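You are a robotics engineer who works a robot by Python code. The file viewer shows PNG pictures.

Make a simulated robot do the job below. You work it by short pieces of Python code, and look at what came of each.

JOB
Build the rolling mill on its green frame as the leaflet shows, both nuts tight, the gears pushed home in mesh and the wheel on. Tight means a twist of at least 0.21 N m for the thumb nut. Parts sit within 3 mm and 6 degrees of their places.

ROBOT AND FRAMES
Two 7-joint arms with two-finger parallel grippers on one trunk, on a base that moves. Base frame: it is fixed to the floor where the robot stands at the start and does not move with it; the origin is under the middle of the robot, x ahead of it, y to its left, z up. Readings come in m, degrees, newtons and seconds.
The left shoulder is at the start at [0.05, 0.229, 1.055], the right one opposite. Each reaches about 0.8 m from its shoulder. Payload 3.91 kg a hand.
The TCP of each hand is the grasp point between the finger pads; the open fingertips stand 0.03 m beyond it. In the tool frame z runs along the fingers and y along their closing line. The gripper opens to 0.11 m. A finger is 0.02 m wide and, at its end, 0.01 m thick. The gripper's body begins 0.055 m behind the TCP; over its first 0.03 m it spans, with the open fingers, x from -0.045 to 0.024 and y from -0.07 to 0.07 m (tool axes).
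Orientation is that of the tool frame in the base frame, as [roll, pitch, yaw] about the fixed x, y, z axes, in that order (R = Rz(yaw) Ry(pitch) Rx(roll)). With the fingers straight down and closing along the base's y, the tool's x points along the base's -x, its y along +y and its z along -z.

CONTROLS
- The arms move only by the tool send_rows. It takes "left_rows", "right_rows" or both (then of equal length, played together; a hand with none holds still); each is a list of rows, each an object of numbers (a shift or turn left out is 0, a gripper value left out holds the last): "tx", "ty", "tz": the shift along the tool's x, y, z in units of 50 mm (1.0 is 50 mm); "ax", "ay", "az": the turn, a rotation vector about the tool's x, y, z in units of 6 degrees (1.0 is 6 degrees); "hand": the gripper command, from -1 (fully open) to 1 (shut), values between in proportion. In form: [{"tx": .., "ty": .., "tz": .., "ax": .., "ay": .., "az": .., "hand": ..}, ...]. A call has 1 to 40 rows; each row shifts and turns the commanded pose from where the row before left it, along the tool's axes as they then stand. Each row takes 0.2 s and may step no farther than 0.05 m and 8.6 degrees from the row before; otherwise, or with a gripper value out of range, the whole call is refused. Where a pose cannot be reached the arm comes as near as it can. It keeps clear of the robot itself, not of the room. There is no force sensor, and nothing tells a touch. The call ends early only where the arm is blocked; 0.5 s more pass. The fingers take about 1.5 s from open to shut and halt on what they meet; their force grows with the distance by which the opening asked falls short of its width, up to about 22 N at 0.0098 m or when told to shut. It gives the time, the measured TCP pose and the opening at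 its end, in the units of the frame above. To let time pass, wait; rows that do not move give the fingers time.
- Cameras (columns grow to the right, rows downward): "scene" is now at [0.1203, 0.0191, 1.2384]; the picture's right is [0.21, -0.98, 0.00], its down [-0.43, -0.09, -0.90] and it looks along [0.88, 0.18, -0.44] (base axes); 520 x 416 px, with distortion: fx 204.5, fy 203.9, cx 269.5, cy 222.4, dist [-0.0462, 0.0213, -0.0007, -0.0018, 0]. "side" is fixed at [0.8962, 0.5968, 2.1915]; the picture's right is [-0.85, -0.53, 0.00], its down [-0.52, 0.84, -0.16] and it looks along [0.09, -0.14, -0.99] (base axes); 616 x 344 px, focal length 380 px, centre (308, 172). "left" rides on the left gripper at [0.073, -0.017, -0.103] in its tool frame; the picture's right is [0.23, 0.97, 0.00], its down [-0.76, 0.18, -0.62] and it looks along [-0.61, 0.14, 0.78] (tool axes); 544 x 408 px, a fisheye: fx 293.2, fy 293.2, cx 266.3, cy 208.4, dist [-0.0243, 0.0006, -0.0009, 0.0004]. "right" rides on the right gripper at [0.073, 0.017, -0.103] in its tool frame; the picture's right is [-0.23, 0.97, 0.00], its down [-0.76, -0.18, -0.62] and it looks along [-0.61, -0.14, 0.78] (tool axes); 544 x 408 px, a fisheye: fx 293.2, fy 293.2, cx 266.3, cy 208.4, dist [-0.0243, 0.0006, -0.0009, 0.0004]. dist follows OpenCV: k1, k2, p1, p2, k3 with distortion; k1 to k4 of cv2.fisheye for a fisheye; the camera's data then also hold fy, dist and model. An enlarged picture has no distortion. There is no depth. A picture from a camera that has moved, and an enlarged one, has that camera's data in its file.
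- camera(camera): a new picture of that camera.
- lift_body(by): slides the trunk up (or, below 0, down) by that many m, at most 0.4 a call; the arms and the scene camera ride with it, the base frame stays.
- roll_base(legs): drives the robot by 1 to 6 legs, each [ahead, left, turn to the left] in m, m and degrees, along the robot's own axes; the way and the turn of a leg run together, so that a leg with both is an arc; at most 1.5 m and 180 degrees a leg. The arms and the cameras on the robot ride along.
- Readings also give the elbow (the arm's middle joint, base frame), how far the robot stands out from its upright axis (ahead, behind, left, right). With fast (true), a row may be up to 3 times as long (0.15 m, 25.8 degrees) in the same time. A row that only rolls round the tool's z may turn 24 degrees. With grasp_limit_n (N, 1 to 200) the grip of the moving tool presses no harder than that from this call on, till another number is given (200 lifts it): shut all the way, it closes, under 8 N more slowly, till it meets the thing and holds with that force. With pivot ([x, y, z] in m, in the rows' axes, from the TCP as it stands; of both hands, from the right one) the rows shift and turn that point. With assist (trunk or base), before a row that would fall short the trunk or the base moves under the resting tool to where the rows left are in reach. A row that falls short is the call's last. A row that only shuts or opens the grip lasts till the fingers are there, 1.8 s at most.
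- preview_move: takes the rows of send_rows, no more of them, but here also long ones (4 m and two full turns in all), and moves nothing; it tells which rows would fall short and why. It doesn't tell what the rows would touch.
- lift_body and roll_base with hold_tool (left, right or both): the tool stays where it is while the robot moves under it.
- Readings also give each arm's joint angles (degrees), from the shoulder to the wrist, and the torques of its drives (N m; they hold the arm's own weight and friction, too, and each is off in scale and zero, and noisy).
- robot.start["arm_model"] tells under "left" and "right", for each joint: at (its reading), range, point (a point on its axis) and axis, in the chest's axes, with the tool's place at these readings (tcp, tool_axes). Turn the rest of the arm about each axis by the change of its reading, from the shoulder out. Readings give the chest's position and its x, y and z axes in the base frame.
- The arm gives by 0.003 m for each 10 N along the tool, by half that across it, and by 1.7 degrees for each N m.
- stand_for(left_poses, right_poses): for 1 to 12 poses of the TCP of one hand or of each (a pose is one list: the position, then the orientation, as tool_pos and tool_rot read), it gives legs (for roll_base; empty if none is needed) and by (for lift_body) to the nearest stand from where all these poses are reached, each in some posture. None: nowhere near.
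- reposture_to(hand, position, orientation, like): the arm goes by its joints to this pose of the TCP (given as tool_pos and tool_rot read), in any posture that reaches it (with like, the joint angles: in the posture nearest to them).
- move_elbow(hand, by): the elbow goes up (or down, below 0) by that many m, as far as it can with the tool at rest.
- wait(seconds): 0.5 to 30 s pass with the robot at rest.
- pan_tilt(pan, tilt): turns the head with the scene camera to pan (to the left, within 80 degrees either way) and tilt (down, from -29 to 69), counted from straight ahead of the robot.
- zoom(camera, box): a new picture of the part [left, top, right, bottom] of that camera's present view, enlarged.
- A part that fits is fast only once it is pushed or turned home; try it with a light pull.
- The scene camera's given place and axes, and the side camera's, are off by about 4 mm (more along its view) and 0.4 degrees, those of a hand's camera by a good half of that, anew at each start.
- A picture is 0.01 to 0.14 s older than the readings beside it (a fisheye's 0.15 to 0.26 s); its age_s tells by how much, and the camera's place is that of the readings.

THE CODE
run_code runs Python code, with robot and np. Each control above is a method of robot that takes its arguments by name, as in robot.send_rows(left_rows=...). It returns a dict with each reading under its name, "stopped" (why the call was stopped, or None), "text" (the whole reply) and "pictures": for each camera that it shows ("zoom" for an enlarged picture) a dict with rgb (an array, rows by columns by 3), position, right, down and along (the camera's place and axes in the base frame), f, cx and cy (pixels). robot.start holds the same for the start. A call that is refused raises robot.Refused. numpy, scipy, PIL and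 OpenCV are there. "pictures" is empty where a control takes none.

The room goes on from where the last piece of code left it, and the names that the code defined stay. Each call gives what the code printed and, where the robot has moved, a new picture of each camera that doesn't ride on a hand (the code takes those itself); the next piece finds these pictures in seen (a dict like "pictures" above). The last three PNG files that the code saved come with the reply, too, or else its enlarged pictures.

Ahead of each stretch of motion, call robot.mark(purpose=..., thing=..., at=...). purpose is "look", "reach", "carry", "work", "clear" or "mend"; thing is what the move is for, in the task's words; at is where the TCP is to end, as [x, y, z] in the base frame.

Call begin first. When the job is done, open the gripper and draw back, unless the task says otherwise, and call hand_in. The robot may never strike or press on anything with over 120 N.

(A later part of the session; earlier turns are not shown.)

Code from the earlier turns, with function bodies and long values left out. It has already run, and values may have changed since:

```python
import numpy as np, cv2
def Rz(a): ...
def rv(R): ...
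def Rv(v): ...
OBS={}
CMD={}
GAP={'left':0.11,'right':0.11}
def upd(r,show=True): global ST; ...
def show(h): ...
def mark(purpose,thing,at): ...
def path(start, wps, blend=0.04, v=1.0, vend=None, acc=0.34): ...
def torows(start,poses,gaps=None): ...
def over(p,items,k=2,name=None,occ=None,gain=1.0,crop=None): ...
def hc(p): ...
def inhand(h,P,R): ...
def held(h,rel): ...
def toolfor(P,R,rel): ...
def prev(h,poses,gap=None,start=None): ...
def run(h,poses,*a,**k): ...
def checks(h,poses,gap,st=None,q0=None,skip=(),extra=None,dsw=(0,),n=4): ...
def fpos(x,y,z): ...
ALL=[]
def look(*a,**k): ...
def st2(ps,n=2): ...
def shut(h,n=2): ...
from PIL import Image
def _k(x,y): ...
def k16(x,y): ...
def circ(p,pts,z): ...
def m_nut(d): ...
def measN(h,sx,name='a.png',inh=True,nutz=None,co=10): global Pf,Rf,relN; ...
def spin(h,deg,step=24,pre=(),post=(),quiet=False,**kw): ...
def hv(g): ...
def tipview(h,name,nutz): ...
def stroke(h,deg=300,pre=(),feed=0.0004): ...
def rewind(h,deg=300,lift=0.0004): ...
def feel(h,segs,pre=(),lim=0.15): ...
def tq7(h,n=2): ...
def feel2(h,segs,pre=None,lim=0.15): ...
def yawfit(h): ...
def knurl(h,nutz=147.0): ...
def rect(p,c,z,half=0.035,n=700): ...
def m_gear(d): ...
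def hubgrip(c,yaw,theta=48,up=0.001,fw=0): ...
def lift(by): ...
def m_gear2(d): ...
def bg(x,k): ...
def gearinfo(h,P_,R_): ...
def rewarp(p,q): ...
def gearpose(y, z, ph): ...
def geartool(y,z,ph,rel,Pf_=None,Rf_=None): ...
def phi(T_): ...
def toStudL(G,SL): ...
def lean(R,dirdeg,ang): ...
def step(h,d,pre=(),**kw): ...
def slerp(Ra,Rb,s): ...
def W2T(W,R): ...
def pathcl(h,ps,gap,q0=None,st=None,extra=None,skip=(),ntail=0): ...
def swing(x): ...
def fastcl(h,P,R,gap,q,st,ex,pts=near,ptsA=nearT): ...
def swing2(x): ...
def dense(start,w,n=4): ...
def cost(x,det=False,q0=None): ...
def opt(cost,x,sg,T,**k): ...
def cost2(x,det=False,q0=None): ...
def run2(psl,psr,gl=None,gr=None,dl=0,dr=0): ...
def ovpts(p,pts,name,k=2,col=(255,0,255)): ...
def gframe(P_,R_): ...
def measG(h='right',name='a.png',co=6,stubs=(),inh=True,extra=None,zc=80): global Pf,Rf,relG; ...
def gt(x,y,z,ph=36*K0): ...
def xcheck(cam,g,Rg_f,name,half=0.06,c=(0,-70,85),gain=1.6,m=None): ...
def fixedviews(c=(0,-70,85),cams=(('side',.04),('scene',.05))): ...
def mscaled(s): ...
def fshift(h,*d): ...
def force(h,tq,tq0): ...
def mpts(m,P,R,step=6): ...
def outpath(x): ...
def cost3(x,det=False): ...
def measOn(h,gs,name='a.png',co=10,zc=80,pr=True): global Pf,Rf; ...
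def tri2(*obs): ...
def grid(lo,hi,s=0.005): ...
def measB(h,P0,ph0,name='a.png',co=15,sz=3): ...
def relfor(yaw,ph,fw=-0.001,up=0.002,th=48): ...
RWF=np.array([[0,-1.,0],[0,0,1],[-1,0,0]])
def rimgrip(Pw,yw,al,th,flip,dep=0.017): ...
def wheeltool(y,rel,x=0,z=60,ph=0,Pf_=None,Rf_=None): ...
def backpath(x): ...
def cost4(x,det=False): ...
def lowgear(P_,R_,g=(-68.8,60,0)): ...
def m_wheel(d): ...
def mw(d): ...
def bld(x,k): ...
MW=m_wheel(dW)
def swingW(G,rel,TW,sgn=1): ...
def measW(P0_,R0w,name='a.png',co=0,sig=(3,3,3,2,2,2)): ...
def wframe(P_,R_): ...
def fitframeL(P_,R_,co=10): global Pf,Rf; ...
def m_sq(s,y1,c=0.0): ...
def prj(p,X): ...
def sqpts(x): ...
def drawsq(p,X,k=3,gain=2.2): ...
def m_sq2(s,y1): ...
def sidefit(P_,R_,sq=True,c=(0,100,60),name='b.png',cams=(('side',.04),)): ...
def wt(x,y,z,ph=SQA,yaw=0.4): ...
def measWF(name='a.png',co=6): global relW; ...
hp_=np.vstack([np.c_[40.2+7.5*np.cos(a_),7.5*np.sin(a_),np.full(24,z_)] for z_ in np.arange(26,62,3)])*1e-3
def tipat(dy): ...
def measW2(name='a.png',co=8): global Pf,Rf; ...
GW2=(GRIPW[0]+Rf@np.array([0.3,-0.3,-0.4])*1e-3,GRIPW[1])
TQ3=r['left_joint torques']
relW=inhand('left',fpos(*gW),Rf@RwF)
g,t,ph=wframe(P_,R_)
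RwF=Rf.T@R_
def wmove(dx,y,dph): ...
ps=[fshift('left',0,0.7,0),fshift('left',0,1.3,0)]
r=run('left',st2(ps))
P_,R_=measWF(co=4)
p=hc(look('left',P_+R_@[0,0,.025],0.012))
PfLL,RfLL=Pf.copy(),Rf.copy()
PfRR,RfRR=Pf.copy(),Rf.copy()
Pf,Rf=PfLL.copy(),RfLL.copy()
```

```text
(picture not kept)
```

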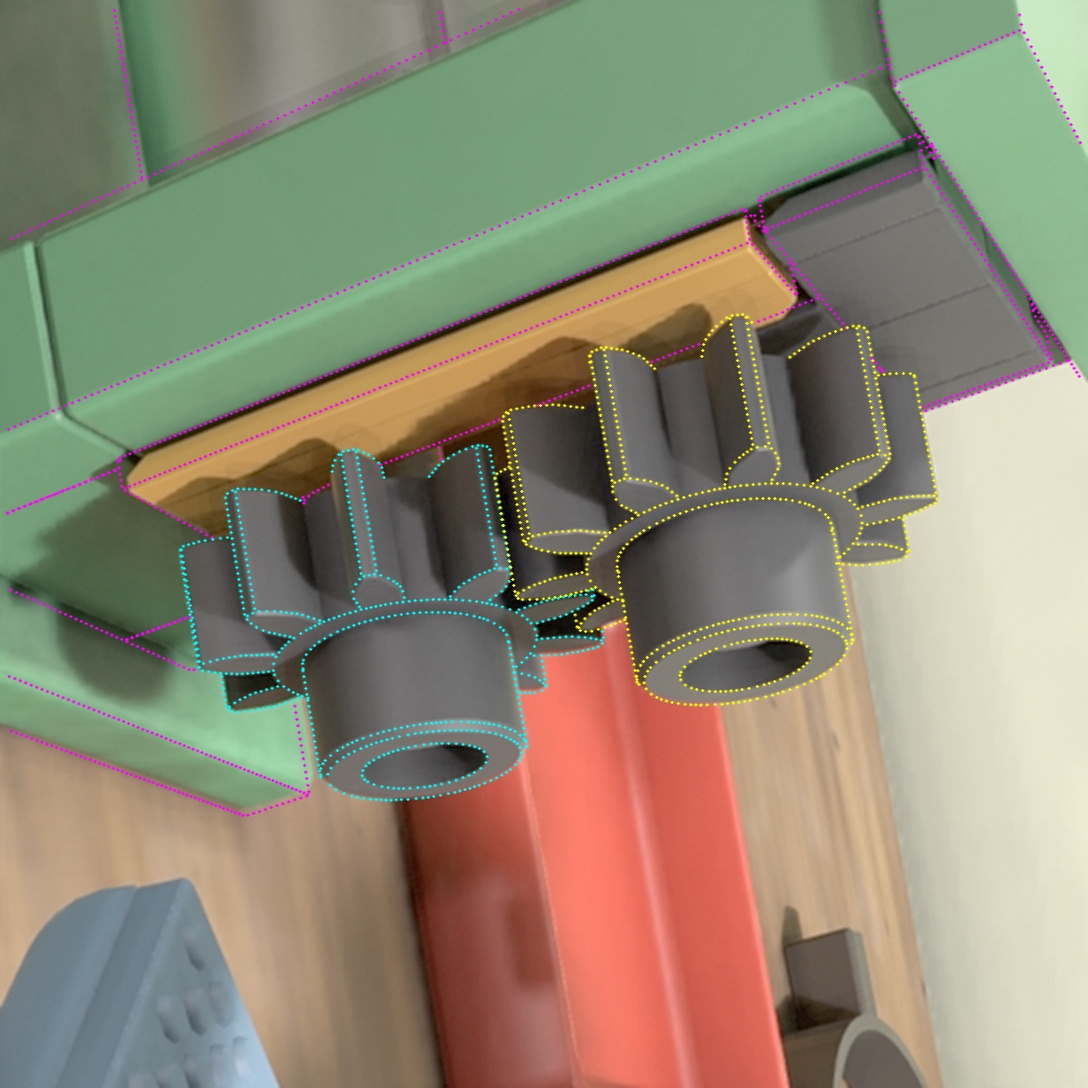

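```python
gW=wframe(P_,R_)[0]; RwF=Rf.T@R_; PWn,RWn=P_.copy(),R_.copy()
OBS['wheel']=np.vstack([mpts(MW,PWn,RWn,3),hp_@RWn.T+PWn])
Pn,Rn=CMD['left']; z_=Rn[:,2]
RESTL=(Pn-0.14*z_+[0,0,0.01],Rn); pso=path((Pn,Rn),[(Pn-0.05*z_,Rn),RESTL],blend=0.02,v=0.6); print(RESTL[0])
qe=checks('left',pso,.108,n=5); t_=prev('left',pso); print(t_)
if t_.startswith('every'):
    mark('clear','wheel',RESTL[0])
    rows=[{'hand':-1.0},{'tx':0.0}]+torows((Pn,Rn),st2(pso))
    r=robot.send_rows(left_rows=rows); upd(r,False); print(r['stopped']); CMD['left']=RESTL; GAP['left']=0.11; show('left')
    P_,R_=measW2(co=12)
```

```text
[0.6414 1.04   0.944 ]
  rows 8 sw [85 87 89 91 92 94 95 95 95] margin 26 err 0.0000 qend [ 54  56 -94 106 138 -29 103]
   dsw 0 f+@0/wheel 9, f-@0/frame 21, f+@0/bushes 30, f-@0/table 34, f-@0/rollsin 43
every row is in reach
None
left P [0.644  1.0407 0.9431] yaw,tilt,roll [116.5 -58.4  30.6] gap 0.1102 q [ 52.2  55.7 -92.  106.  136.8 -29.6 104.2] sw 94 | meas-cmd mm [ 2.6  0.7 -0.9] deg [-0.29 -0.15  0.49]
   torq [9.04, 2.37, 5.09, 2.69, 0.44, -0.11, 0.0]
fit [-0.58 -1.42 -1.45  0.13 -0.38  0.53] 
 sd [0.08 0.17 0.19 0.09 0.39 0.09] ['n643 med0.35']
frame [0.6178 0.8153 0.8035] [-0.85  0.36 -0.1 ] wheel (array([-1.82, 66.67, 57.87]), array([-0.48, -0.18]), np.float64(-1.17))  tip in wheel [-77.3 -22.4 127.1]
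at 473 s; pictures: scene, side, z.png, a.png
```

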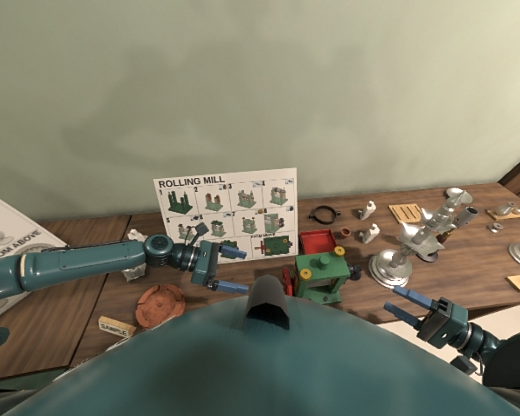

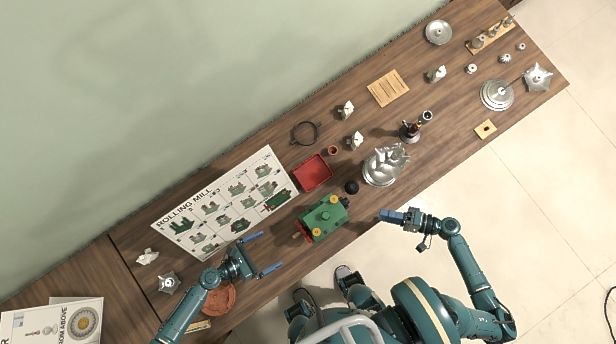

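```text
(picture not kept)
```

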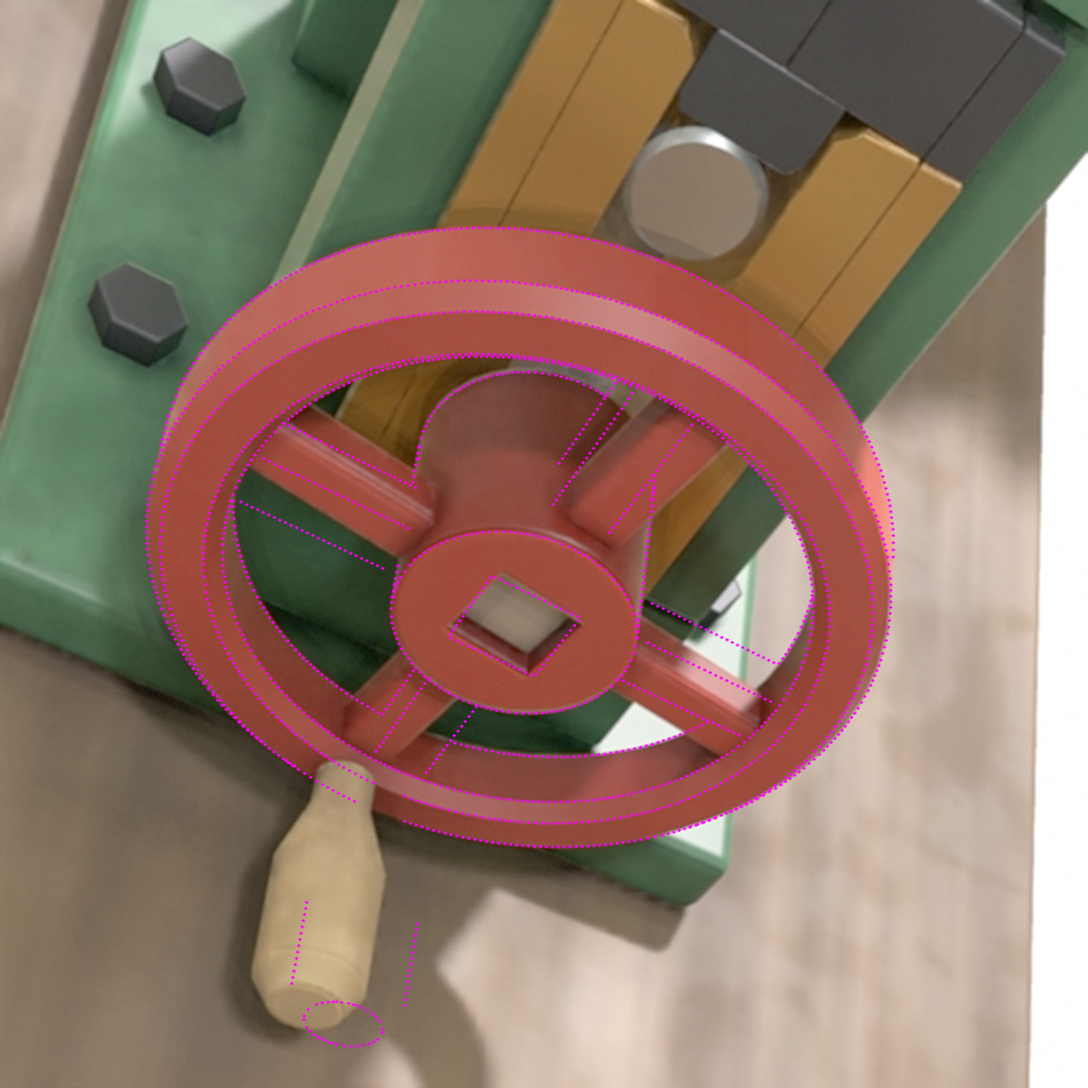

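```python
RwF=RWF@Rz(-9); gW=np.array([-1.3,68,59]); P_,R_=measW2(co=0)
sidefit(P_,R_,sq=False,c=(0,60,60),name='b.png',cams=(('side',.055),('scene',.06)))
PfLL,RfLL=Pf.copy(),Rf.copy(); Pf,Rf=PfRR.copy(),RfRR.copy(); o=measOn('right',[(-71,60,-1),(-71.2,100,20)],name='c.png',co=4); Pf,Rf=PfLL.copy(),RfLL.copy()
Image.open('a.png').save('a.png'); Image.open('b.png').save('b.png'); Image.open('c.png').save('c.png')
```

```text
fit [-0.5  -1.34 -1.2  -0.13 -0.36  0.45] 
 sd [0.08 0.17 0.19 0.09 0.12 0.09] ['n760 med0.36']
frame [0.6178 0.8152 0.8035] [-0.82  0.38 -0.13] wheel (array([-1.77, 66.65, 57.79]), array([-0.45, -0.13]), np.float64(-9.36))  tip in wheel [-73.4 -33.1 127.2]
side n [ 1.   -0.    0.01] wheel shift [ 0.59  1.92 -0.13] -> (array([-1.18, 68.57, 57.8 ]), array([-0.58, -0.13]), np.float64(-9.36)) n.c -1.20
scene n [ 0.92 -0.    0.38] wheel shift [1.67 2.7  0.11] -> (array([-0.23, 69.35, 58.43]), array([-0.35, -0.09]), np.float64(-9.38)) n.c -0.81
fit [ 0.   -0.01  0.02  0.08 -0.11  0.01] 
 sd [0.12 0.1  0.08 0.04 0.07 0.05] ['n751 med0.58', 'n388 med0.92']
  gear x,y,z,phase [  0.69 -70.9   59.82   0.01]
  gear x,y,z,phase [  1.21 -71.16  99.64  17.55]
at 473 s; pictures: z.png, a.png, c.png
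```

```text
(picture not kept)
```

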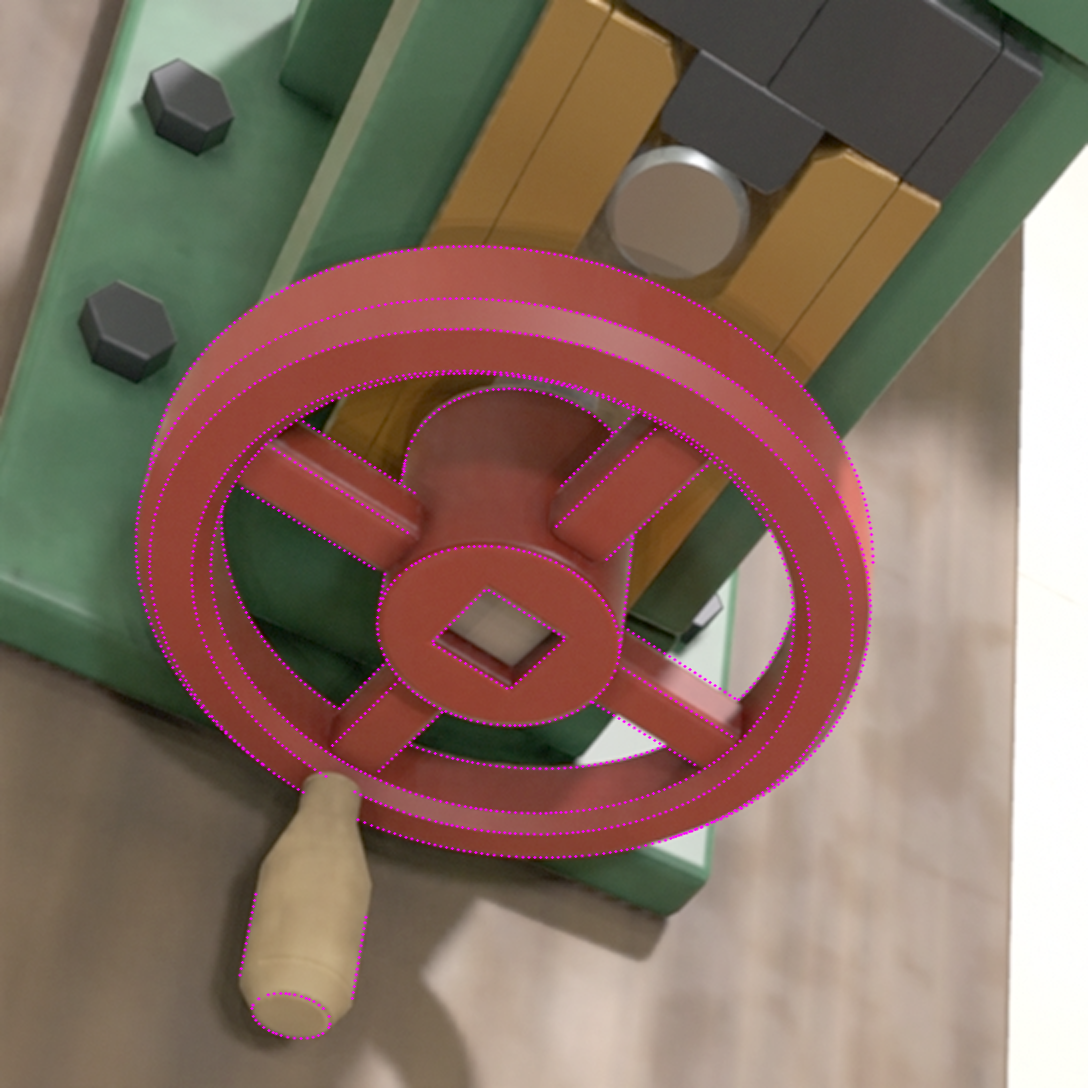

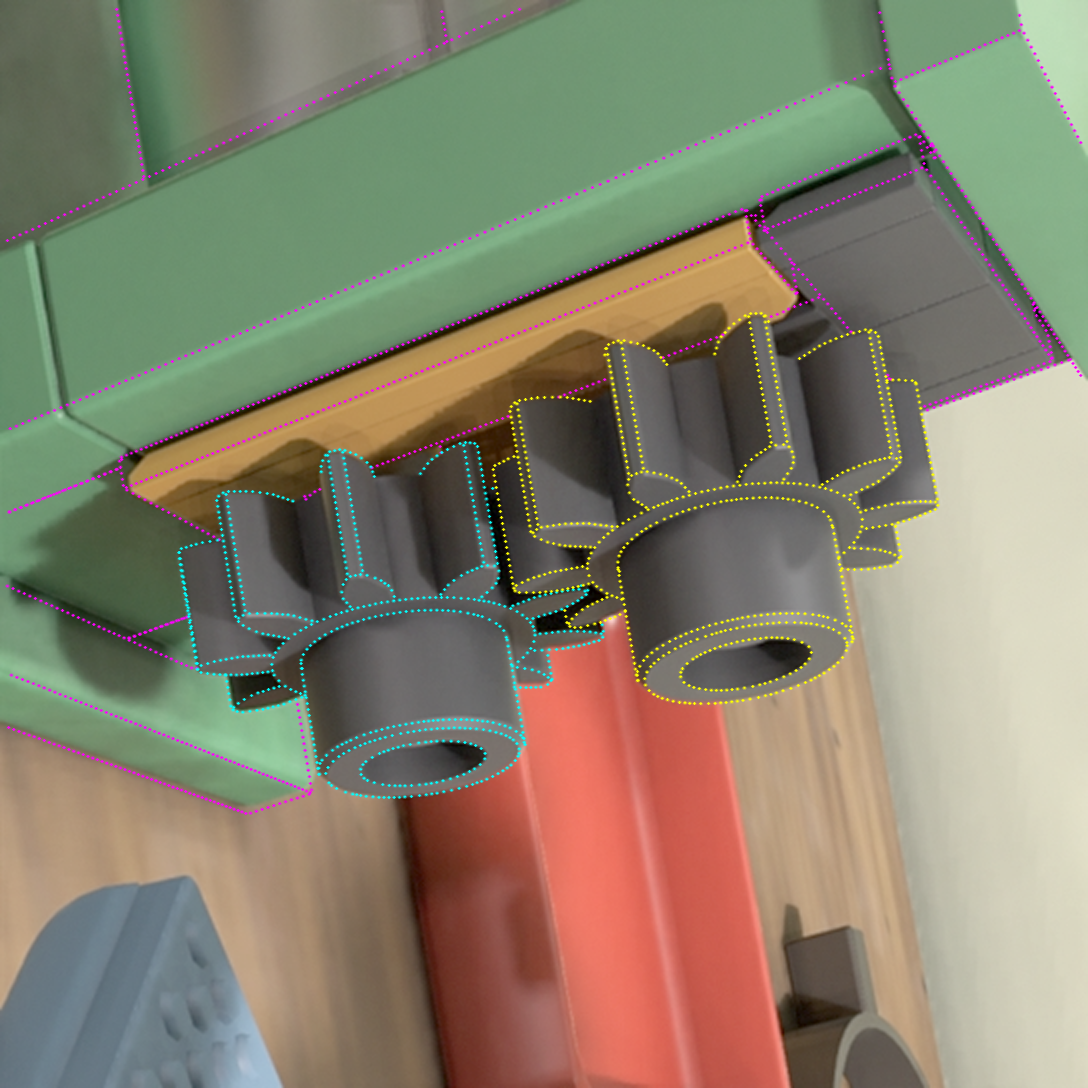

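```python
GW3=(GW2[0]+Rf@np.array([0,1.7,-0.8])*1e-3,GW2[1])
ps=path(CMD['left'],[(GW3[0]-0.045*GW3[1][:,2],GW3[1]),GW3],blend=0.02,v=0.6)
checks('left',ps,.11,n=5)
mark('reach','wheel',GW3[0]); r=run('left',st2(ps))
Pf,Rf=np.array([0.6182,0.8132,0.8015]),Rz(-0.5); gW=np.array([-1.3,68.2,58.9]); RwF=RWF@Rz(-9.3)
relW=inhand('left',fpos(*gW),Rf@RwF); P_,R_=measWF(co=6)
```

```text
rows 8 sw [94 93 91 90 88 87 85 84 84] margin 28 err 0.0000 qend [  49   32 -100   94  126  -11  106]
   dsw 0 f-@6/wheel 9, f-@7/frame 20, f-@7/bushes 29, f-@7/table 40, f-@7/rollsin 44
t 474.6 stand [ 0.2801  1.0023  1.2807 -7.5   ]
left P [0.6235 0.9158 0.868 ] yaw,tilt,roll [102.3 -61.   14.2] gap 0.1102 q [  50.1   31.7 -101.1   93.7  127.4  -10.   105.3] sw 85 | meas-cmd mm [ 4.1  1.4 -1.5] deg [ 0.08 -0.19  0.39]
   torq [11.05, 0.66, 4.17, 3.79, 0.12, 0.24, 0.07]
fit [ 0.98  1.84  0.95 -0.53  0.23  0.15] 
 sd [0.08 0.09 0.18 0.09 0.27 0.1 ] ['n503 med0.32']
wheel [0.6185 0.8832 0.8614] [ -3.69  80.91 -93.39]  rim centre in hand [-1.39 -0.29 15.12] axis in hand [-0.481  0.003 -0.877]
slip [0.96 1.85 0.95] [-0.54  0.23  0.15]
fit [ 0.21  1.51  1.29 -0.31  0.04  0.2 ] 
 sd [0.11 0.15 0.11 0.07 0.04 0.07] ['n316 med0.50', 'n444 med0.52']
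frame [0.619  0.8143 0.8028] [-0.3   0.03 -0.31]  wheel in frame (array([-0.91, 68.62, 58.92]), array([ 0.04, -0.22]), np.float64(-9.1))
at 475 s; pictures: scene, side, z.png, a.png
```

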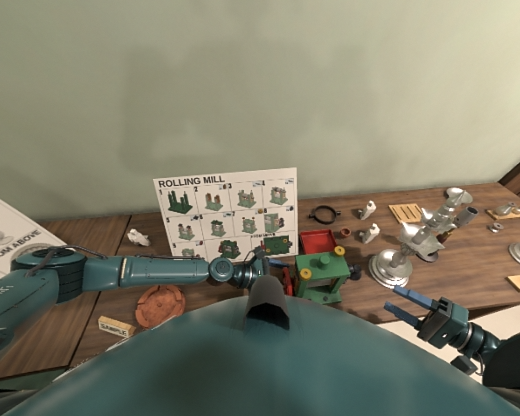

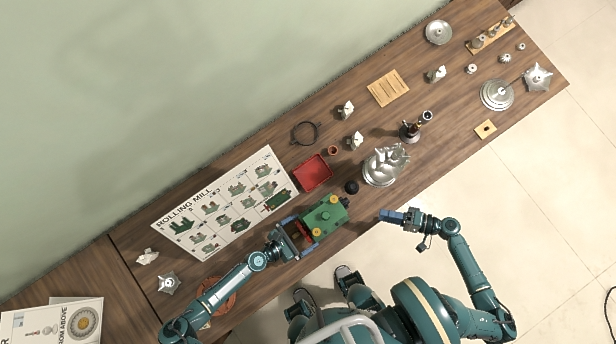

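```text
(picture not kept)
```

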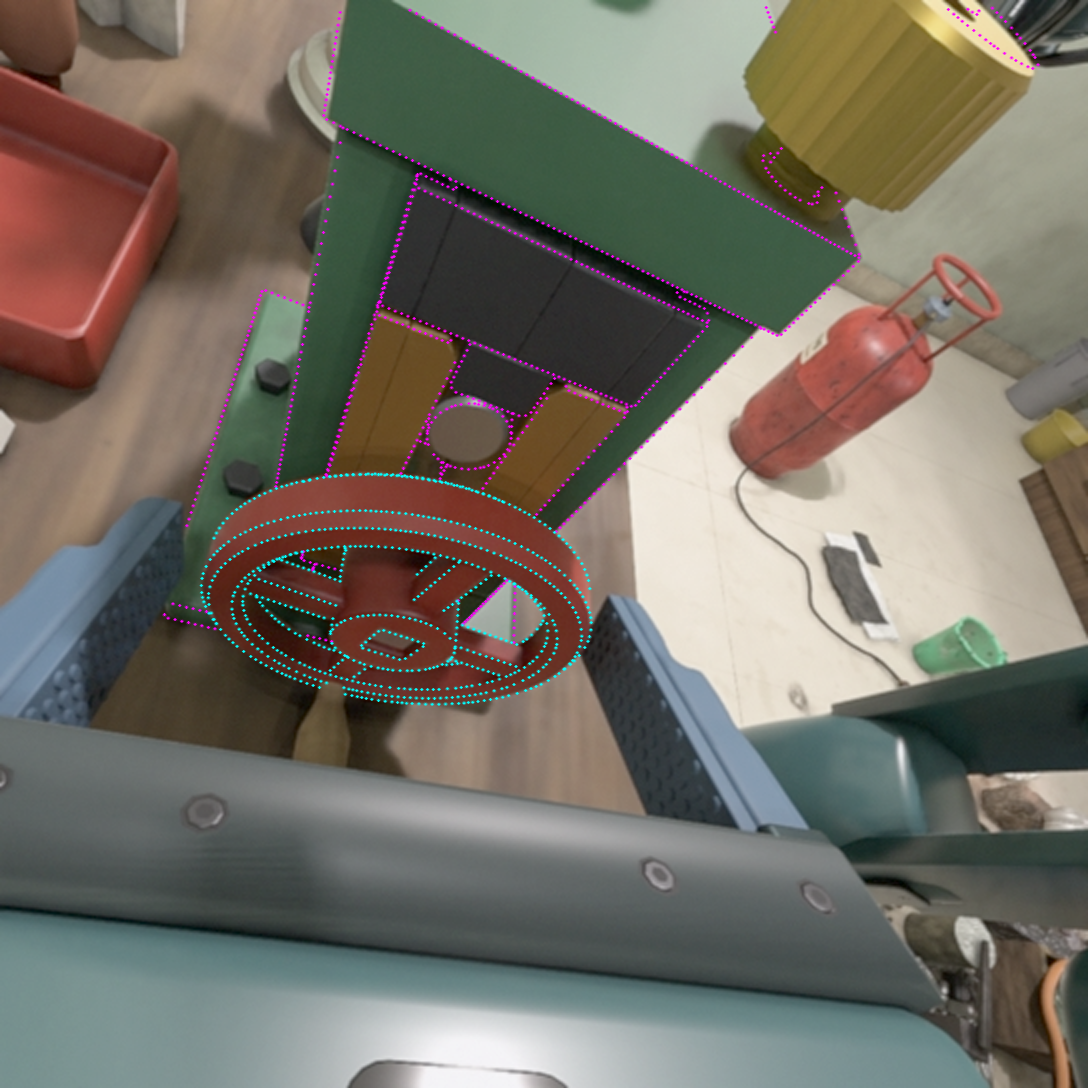

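```python
r=shut('left'); P_,R_=measWF(co=0); g,t,ph=wframe(P_,R_); RwF=Rf.T@R_
def wmove(dx,y,dph,dz=0.4):
    return toolfor(fpos(g[0]+dx,y,g[2]+dz),Rf@RwF@Rz(dph),relW)
ps=[wmove(0.1*k_,g[1]-0.1*k_,d,0.1*k_) for k_,d in zip((1,2,3,4),(3,7,10.5,13))]
checks('left',ps,.1,skip=('wheel','rollsin'),n=3)
mark('work','wheel',ps[-1][0]); r=run('left',st2(ps)); P_,R_=measWF(co=4)
def gearsR(g1,g2,name='c.png'):
    global Pf,Rf,PfRR,RfRR
    a,b=Pf.copy(),Rf.copy(); Pf,Rf=PfRR.copy(),RfRR.copy(); o=measOn('right',[(-71,60,g1),(-71.2,100,g2)],name=name,co=4); Pf,Rf=a,b; return o
o=gearsR(-7,25)
```

```text
left P [0.6235 0.916  0.868 ] yaw,tilt,roll [102.4 -61.   14.2] gap 0.0893 q [  50.1   31.8 -101.1   93.7  127.4  -10.   105.3] sw 85 | meas-cmd mm [ 4.1  1.6 -1.5] deg [ 0.08 -0.19  0.49]
   torq [10.85, 0.25, 4.89, 3.55, 0.12, 0.13, -0.02]
fit [-0.61 -0.07  0.   -0.07 -0.   -0.05] 
 sd [0.08 0.1  0.18 0.1  0.28 0.1 ] ['n487 med0.33']
wheel [0.6179 0.8832 0.8614] [ -4.21  80.91 -93.86]  rim centre in hand [-1.43  0.3  15.23] axis in hand [-0.482  0.002 -0.876]
slip [-0.61 -0.07  0.  ] [-0.07 -0.   -0.05]
fit [-0.35 -0.2   0.09 -0.07  0.05 -0.02] 
 sd [0.11 0.15 0.11 0.08 0.04 0.07] ['n301 med0.50', 'n450 med0.49']
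frame [0.6186 0.8141 0.8029] [-0.32  0.08 -0.38]  wheel in frame (array([-1.24, 68.68, 58.92]), array([ 0.08, -0.23]), np.float64(-9.15))
  rows 4 sw [84 84 83 83 83] margin 29 err 0.0000 qend [ 48  31 -97  89 135 -21 108]
   dsw 0 f-@3/frame 11, f-@3/bushes 21, f-@3/table 28
t 477.1 stand [ 0.2801  1.0024  1.2807 -7.5   ]
left P [0.6255 0.916  0.8695] yaw,tilt,roll [122.2 -56.1  37.5] gap 0.0893 q [ 47.8  30.8 -95.9  88.6 134.3 -21.7 108.3] sw 82 | meas-cmd mm [3.8 2.  0.1] deg [-0.05 -0.17  0.45]
   torq [10.44, 0.73, 4.45, 3.62, 0.2, 0.08, 0.02]
fit [-0.01 -0.02 -0.07  0.07  0.01 -0.03] 
 sd [0.1  0.09 0.16 0.09 0.25 0.09] ['n504 med0.32']
wheel [0.6182 0.8828 0.8617] [-172.58   86.03   97.86]  rim centre in hand [-1.47  0.29 15.27] axis in hand [-0.481  0.002 -0.877]
slip [-0.01 -0.02 -0.07] [ 0.07  0.01 -0.03]
fit [-0.56 -0.22 -0.82  0.2   0.23 -0.38] 
 sd [0.06 0.12 0.07 0.05 0.04 0.04] ['n472 med0.48', 'n547 med0.57']
frame [0.6178 0.8134 0.8025] [-0.7   0.31 -0.18]  wheel in frame (array([-0.71, 69.2 , 59.42]), array([-0.27, -0.36]), np.float64(3.62))
fit [-0.09  0.01  0.15  0.07 -0.1   0.02] 
 sd [0.12 0.1  0.08 0.04 0.07 0.05] ['n752 med0.59', 'n354 med0.85']
  gear x,y,z,phase [  1.27 -71.17  60.28  -7.35]
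  gear x,y,z,phase [  1.47 -71.13  99.63  28.24]
at 477 s; pictures: scene, side, a.png, z.png, c.png
```

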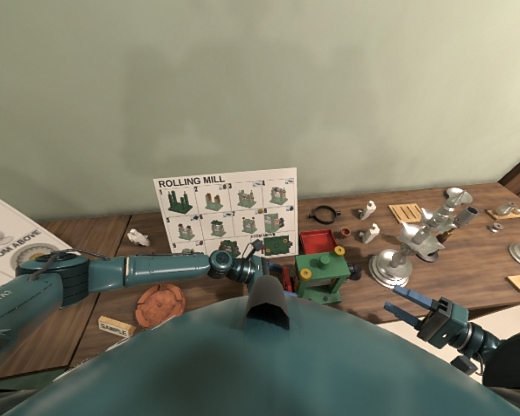

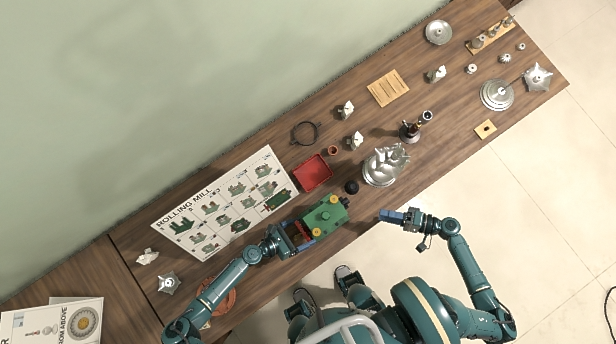

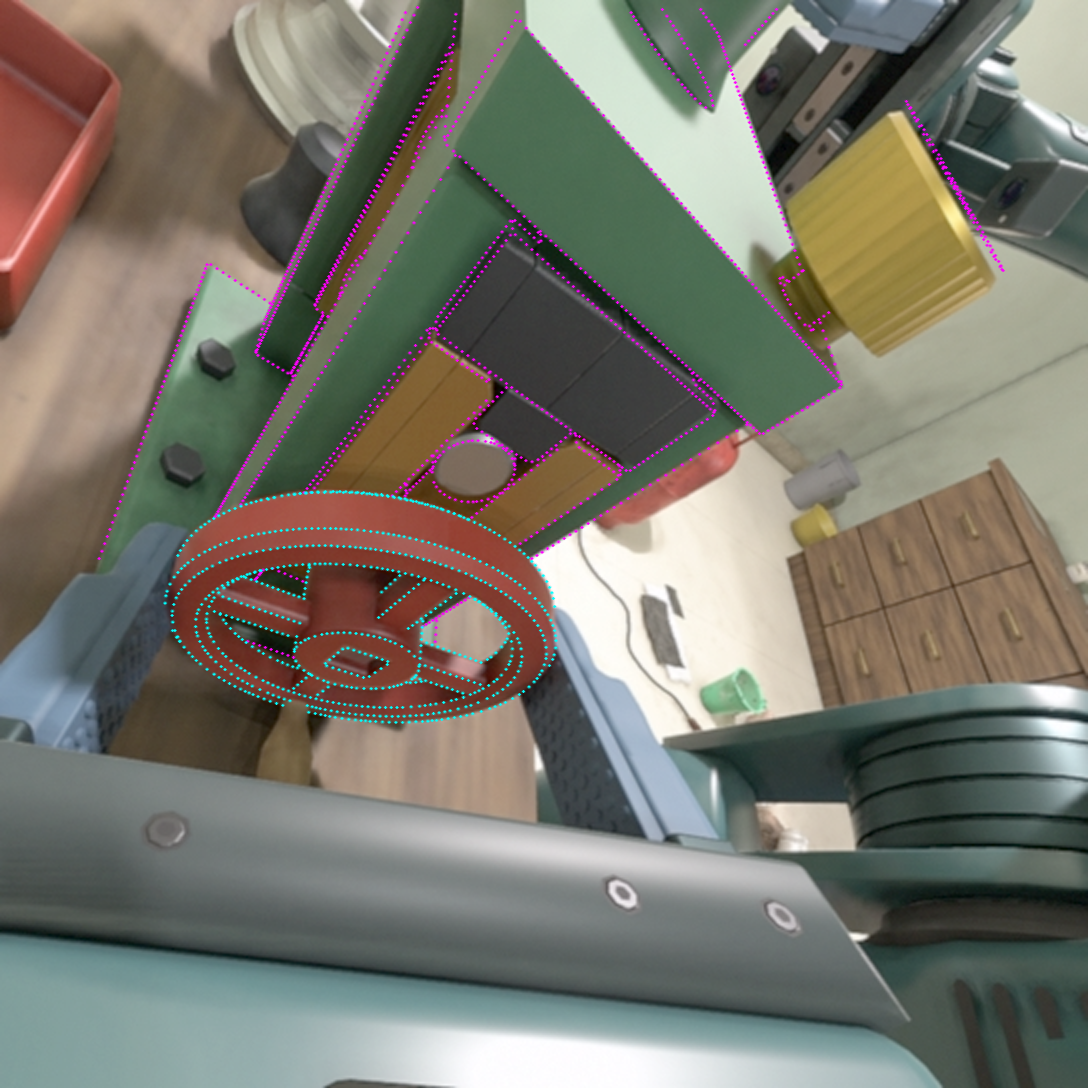

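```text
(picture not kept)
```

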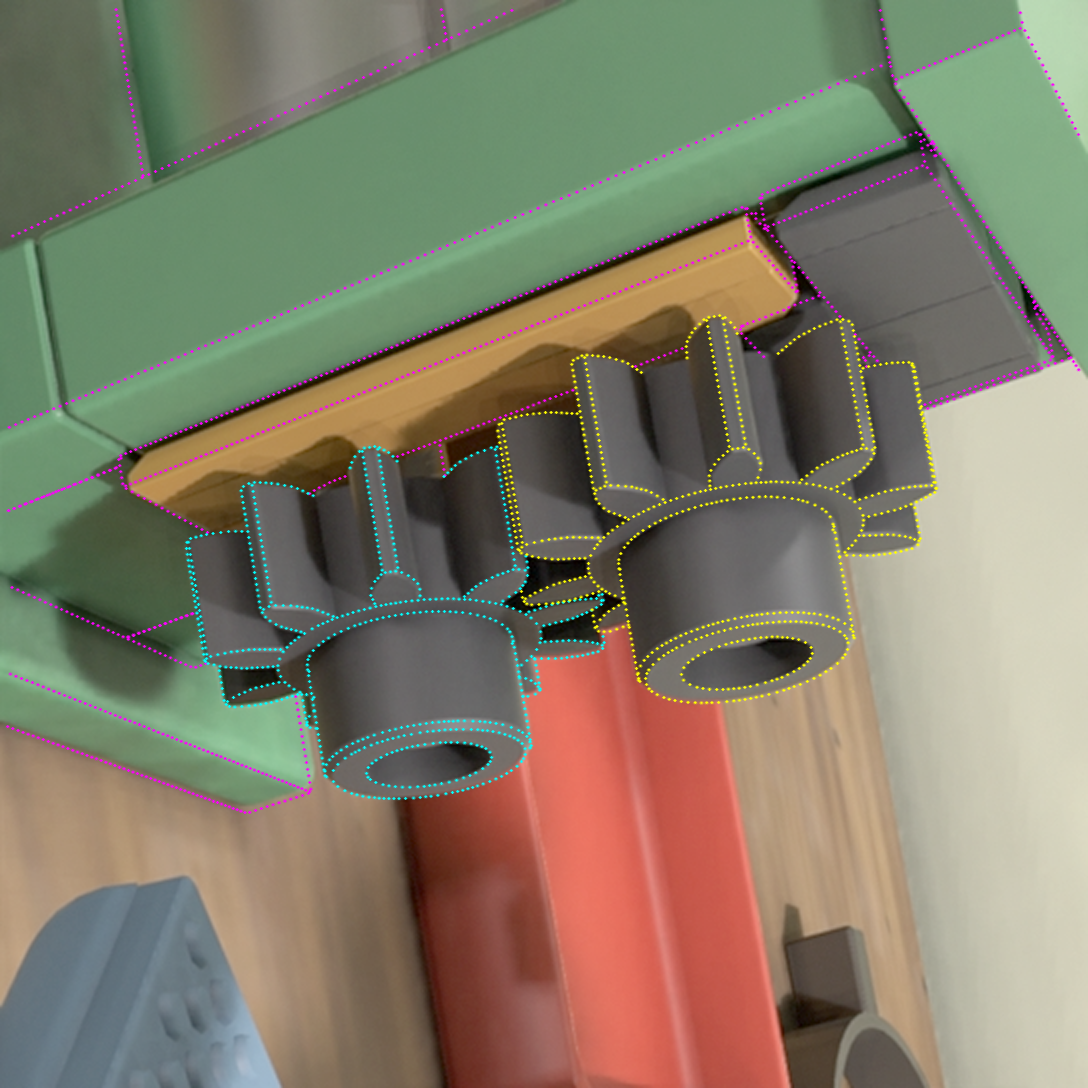

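```python
def lat(g1,g2,n=3):
    global Pf,Rf
    a,b=Pf.copy(),Rf.copy(); Pf,Rf=PfRR.copy(),RfRR.copy(); O=[]
    import io,contextlib
    for i in range(n):
        with contextlib.redirect_stdout(io.StringIO()): o=measOn('right',[(-71,60,g1),(-71.2,100,g2)],name='c.png',co=0)
        O.append(o)
    cam=Rf.T@(hc(ALL[-1])['position']-Pf)*1000; Pf,Rf=a,b; O=np.array(O)
    for j,z in enumerate((60,100)):
        d=np.array([0,z])-cam[[0,2]]; d/=np.linalg.norm(d); n_=np.array([-d[1],d[0]]); v=(O[:,j,[0,2]]-[0,z])@n_
        print('  gear',z,'n',n_.round(2),'lateral',v.round(2),'x %.2f y %.2f phase %.2f'%(O[:,j,0].mean(),O[:,j,1].mean(),O[:,j,3].mean()))
lat(-7.3,28)
ps=[wmove(0.6,g[1]-0.9,15,0.5),wmove(0.8,g[1]-1.3,17,0.5)]
checks('left',ps,.1,skip=('wheel','rollsin'),n=3)
r=run('left',st2(ps)); P_,R_=measWF(co=4); lat(-11.3,32.5)
```

```text
gear 60 n [0.46 0.89] lateral [0.84 0.85 0.85] x 1.28 y -71.14 phase -7.36
  gear 100 n [0.32 0.95] lateral [0.13 0.13 0.15] x 1.48 y -71.11 phase 28.24
  rows 2 sw [83 82 82] margin 28 err 0.0000 qend [ 48  30 -96  87 136 -25 110]
   dsw 0 f-@1/frame 8, f-@1/bushes 20, f-@1/table 24
t 478.0 stand [ 0.2802  1.0024  1.2807 -7.5   ]
left P [0.6261 0.9159 0.8694] yaw,tilt,roll [126.8 -53.7  43.6] gap 0.0893 q [ 47.7  30.2 -95.2  86.8 136.4 -25.  110. ] sw 82 | meas-cmd mm [3.3 3.7 0.2] deg [-0.2  -0.14  0.45]
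   torq [10.26, -0.71, 5.25, 3.89, 0.46, -0.13, 0.06]
fit [-0.01  0.01 -0.01  0.05 -0.02 -0.03] 
 sd [0.11 0.09 0.16 0.09 0.25 0.09] ['n509 med0.32']
wheel [0.6185 0.8809 0.8617] [-178.31   81.85   92.52]  rim centre in hand [-1.47  0.29 15.26] axis in hand [-0.48   0.002 -0.877]
slip [-0.01  0.   -0.01] [ 0.05 -0.02 -0.03]
fit [-0.41 -0.55 -0.84  0.03  0.09 -0.09] 
 sd [0.06 0.12 0.06 0.05 0.04 0.04] ['n534 med0.46', 'n537 med0.47']
frame [0.6174 0.8114 0.8023] [-0.79  0.4  -0.15]  wheel in frame (array([-0.32, 69.41, 59.52]), array([ 0.02, -0.2 ]), np.float64(7.74))
  gear 60 n [0.46 0.89] lateral [0.82 0.81 0.79] x 1.61 y -71.04 phase -10.91
  gear 100 n [0.32 0.95] lateral [0.14 0.16 0.13] x 1.57 y -71.14 phase 31.63
at 478 s; pictures: scene, side, a.png, z.png, c.png
```

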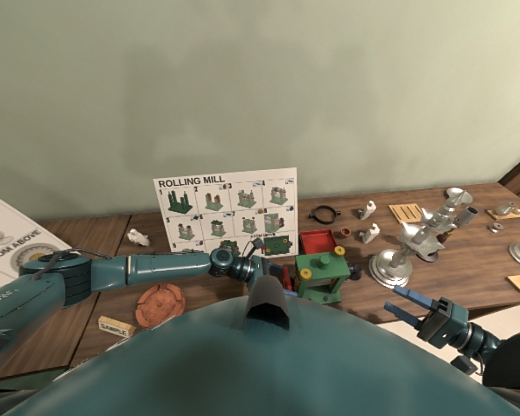

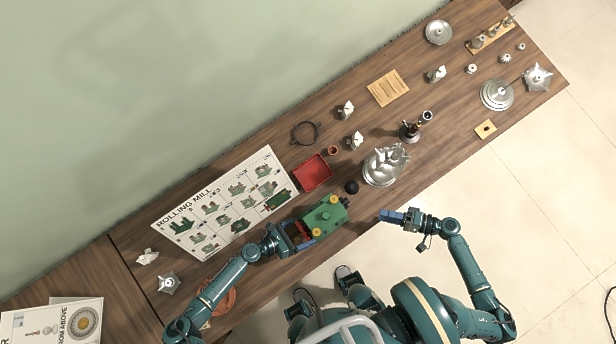

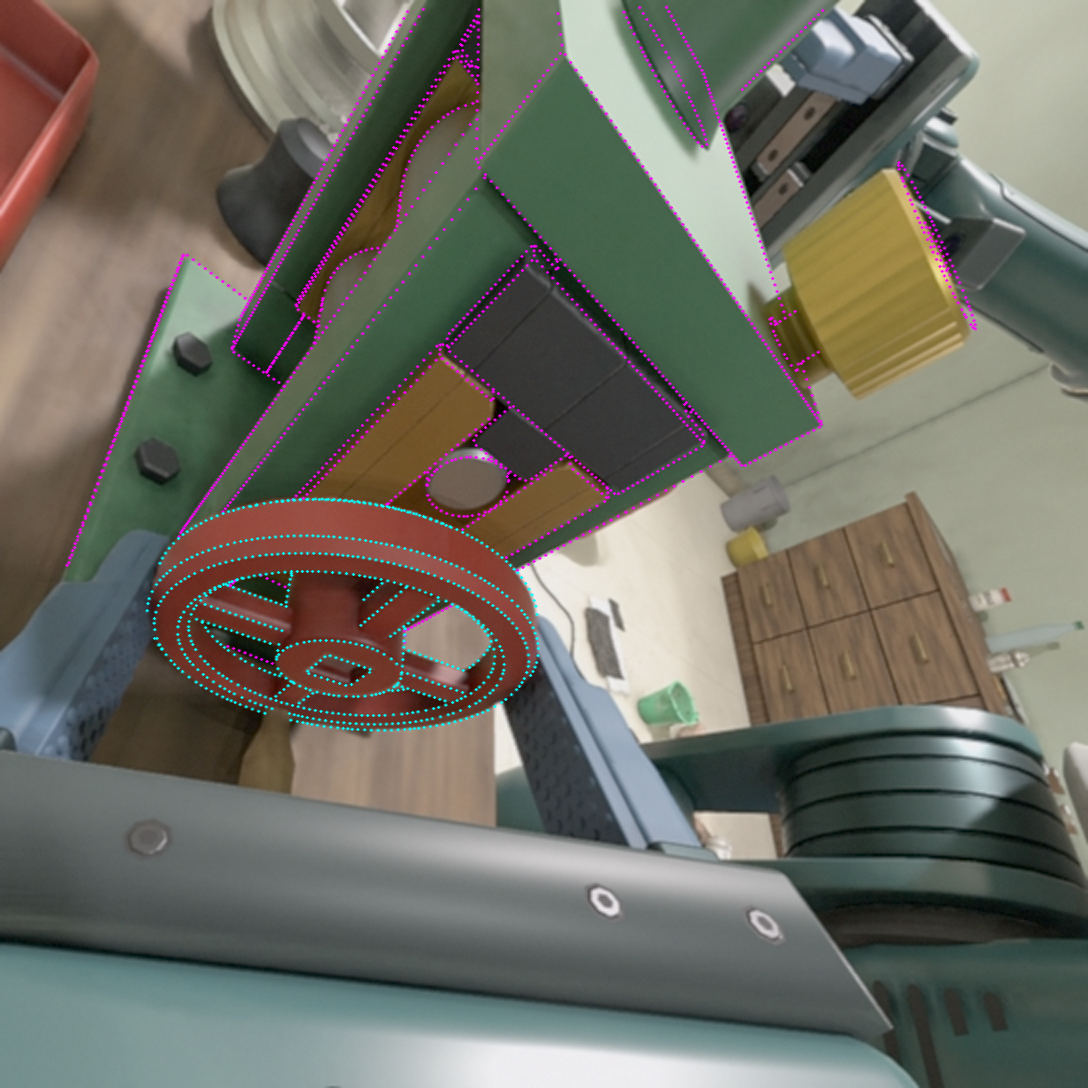

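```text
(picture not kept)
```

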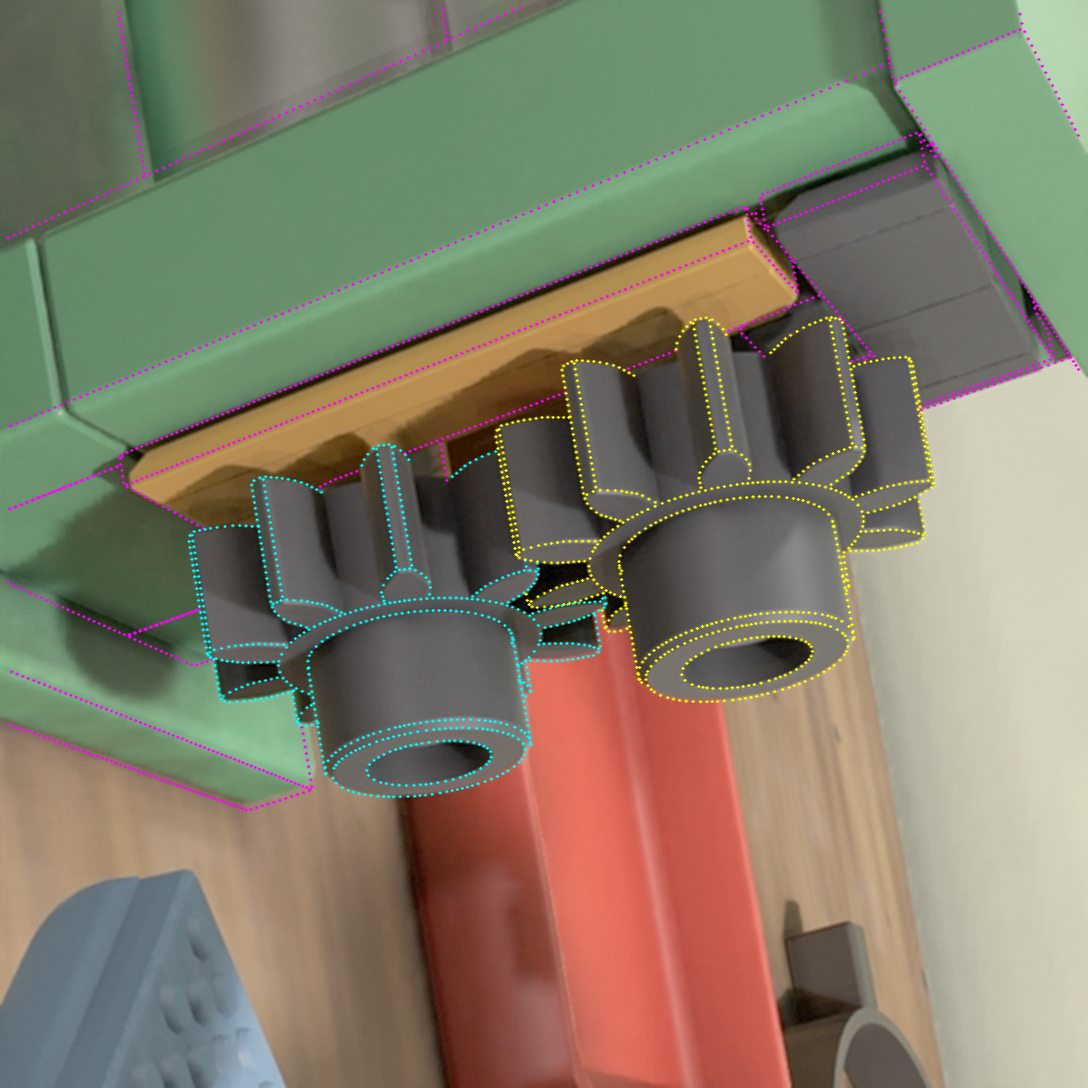

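```python
C3=np.array([0.6179,0.8832,0.8614]); AX=Rz(-0.32)@np.array([0,1.,0])
def about(d,dx=0,dy=0,dz=0):
    Rr_=Rv(AX*np.radians(d)); return (C3+Rr_@(GW3[0]-C3)+np.array([dx,dy,dz])*1e-3,Rr_@GW3[1])
dn_=np.degrees(rv(CMD['left'][1]@GW3[1].T)); print(dn_, (CMD['left'][0]-about(dn_@AX)[0])*1000)
Rr_=Rv(AX*np.radians(0.6)); Cn=held('left',relW)[0]; p1=(Cn+Rr_@(CMD['left'][0]-Cn),Rr_@CMD['left'][1])
ps=[p1,p1,about(14,0.4,-1.2,0.4),about(10,0.2,-0.9,0.3),about(6.5,0,-0.7,0.2),about(4.6,0,-0.7,0.2)]
r=run('left',st2(ps,4)); Pf=Pf+np.array([0,0.002,0]); P_,R_=measWF(co=5); lat(-5,23)
```

```text
[ 0.3055 17.2212 -0.5033] [ 0.9544 -2.2759  0.4629]
t 480.1 stand [ 0.2801  1.0023  1.2807 -7.5   ]
left P [0.6228 0.9141 0.8686] yaw,tilt,roll [110.7 -59.6  23.6] gap 0.0893 q [ 48.9  31.6 -98.7  92.2 128.7 -14.2 107.7] sw 84 | meas-cmd mm [ 2.7  0.4 -1. ] deg [0.11 0.07 0.61]
   torq [10.29, -0.28, 5.51, 3.61, 0.17, 0.15, 0.02]
fit [ 0.   -0.    0.02 -0.04 -0.04  0.04] 
 sd [0.09 0.09 0.18 0.1  0.27 0.1 ] ['n481 med0.31']
wheel [0.6178 0.8825 0.8615] [ -6.97  85.45 -96.64]  rim centre in hand [-1.46  0.3  15.26] axis in hand [-0.48   0.002 -0.877]
slip [ 0.   -0.    0.02] [-0.04 -0.04  0.04]
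fit [ 1.24  0.96  0.51 -0.28 -0.32 -0.19] 
 sd [0.07 0.12 0.08 0.06 0.04 0.04] ['n429 med0.57', 'n566 med0.50']
frame [0.6183 0.8138 0.8032] [-0.97  0.08 -0.43]  wheel in frame (array([-1.73, 68.17, 58.78]), array([-0.63, -0.1 ]), np.float64(-4.61))
  gear 60 n [0.46 0.89] lateral [0.31 0.3  0.31] x 0.69 y -71.03 phase -4.49
  gear 100 n [0.32 0.95] lateral [-0.24 -0.23 -0.23] x 0.74 y -71.06 phase 25.26
at 480 s; pictures: scene, side, a.png, z.png, c.png
```

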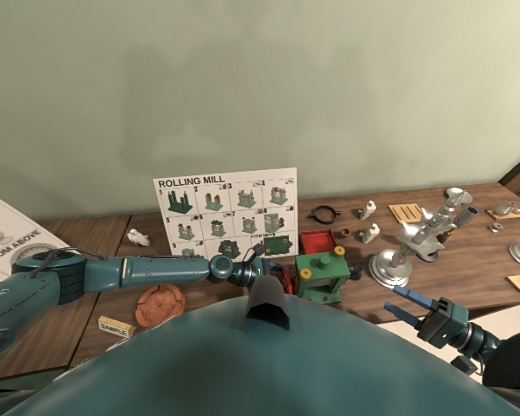

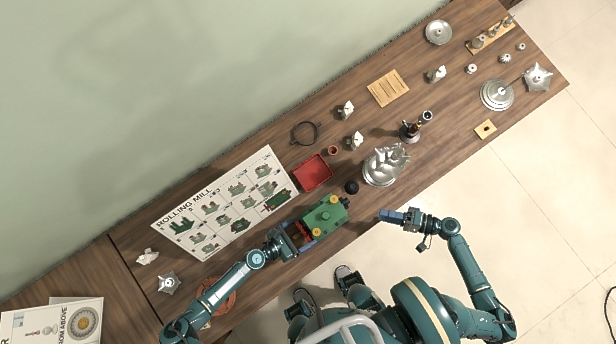

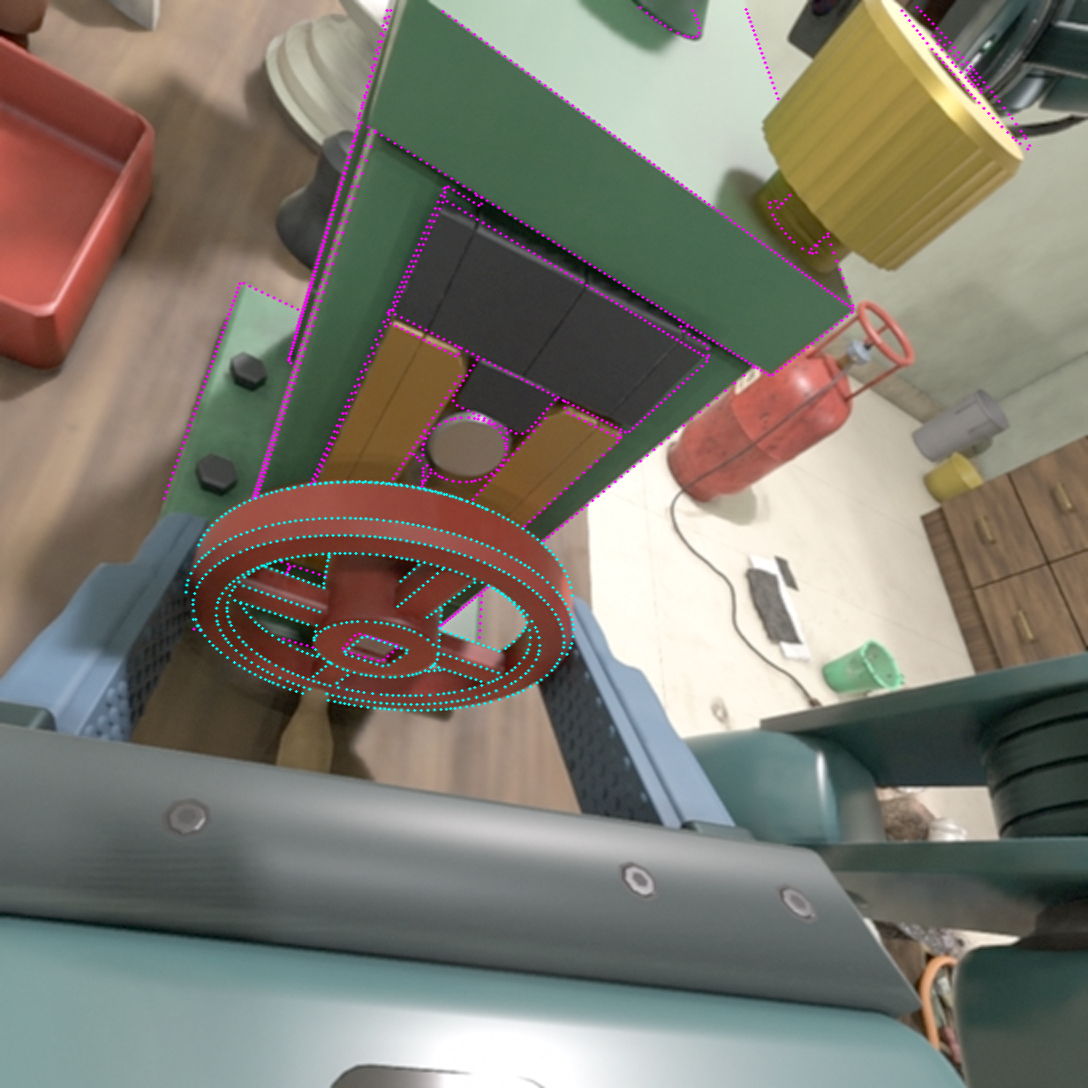

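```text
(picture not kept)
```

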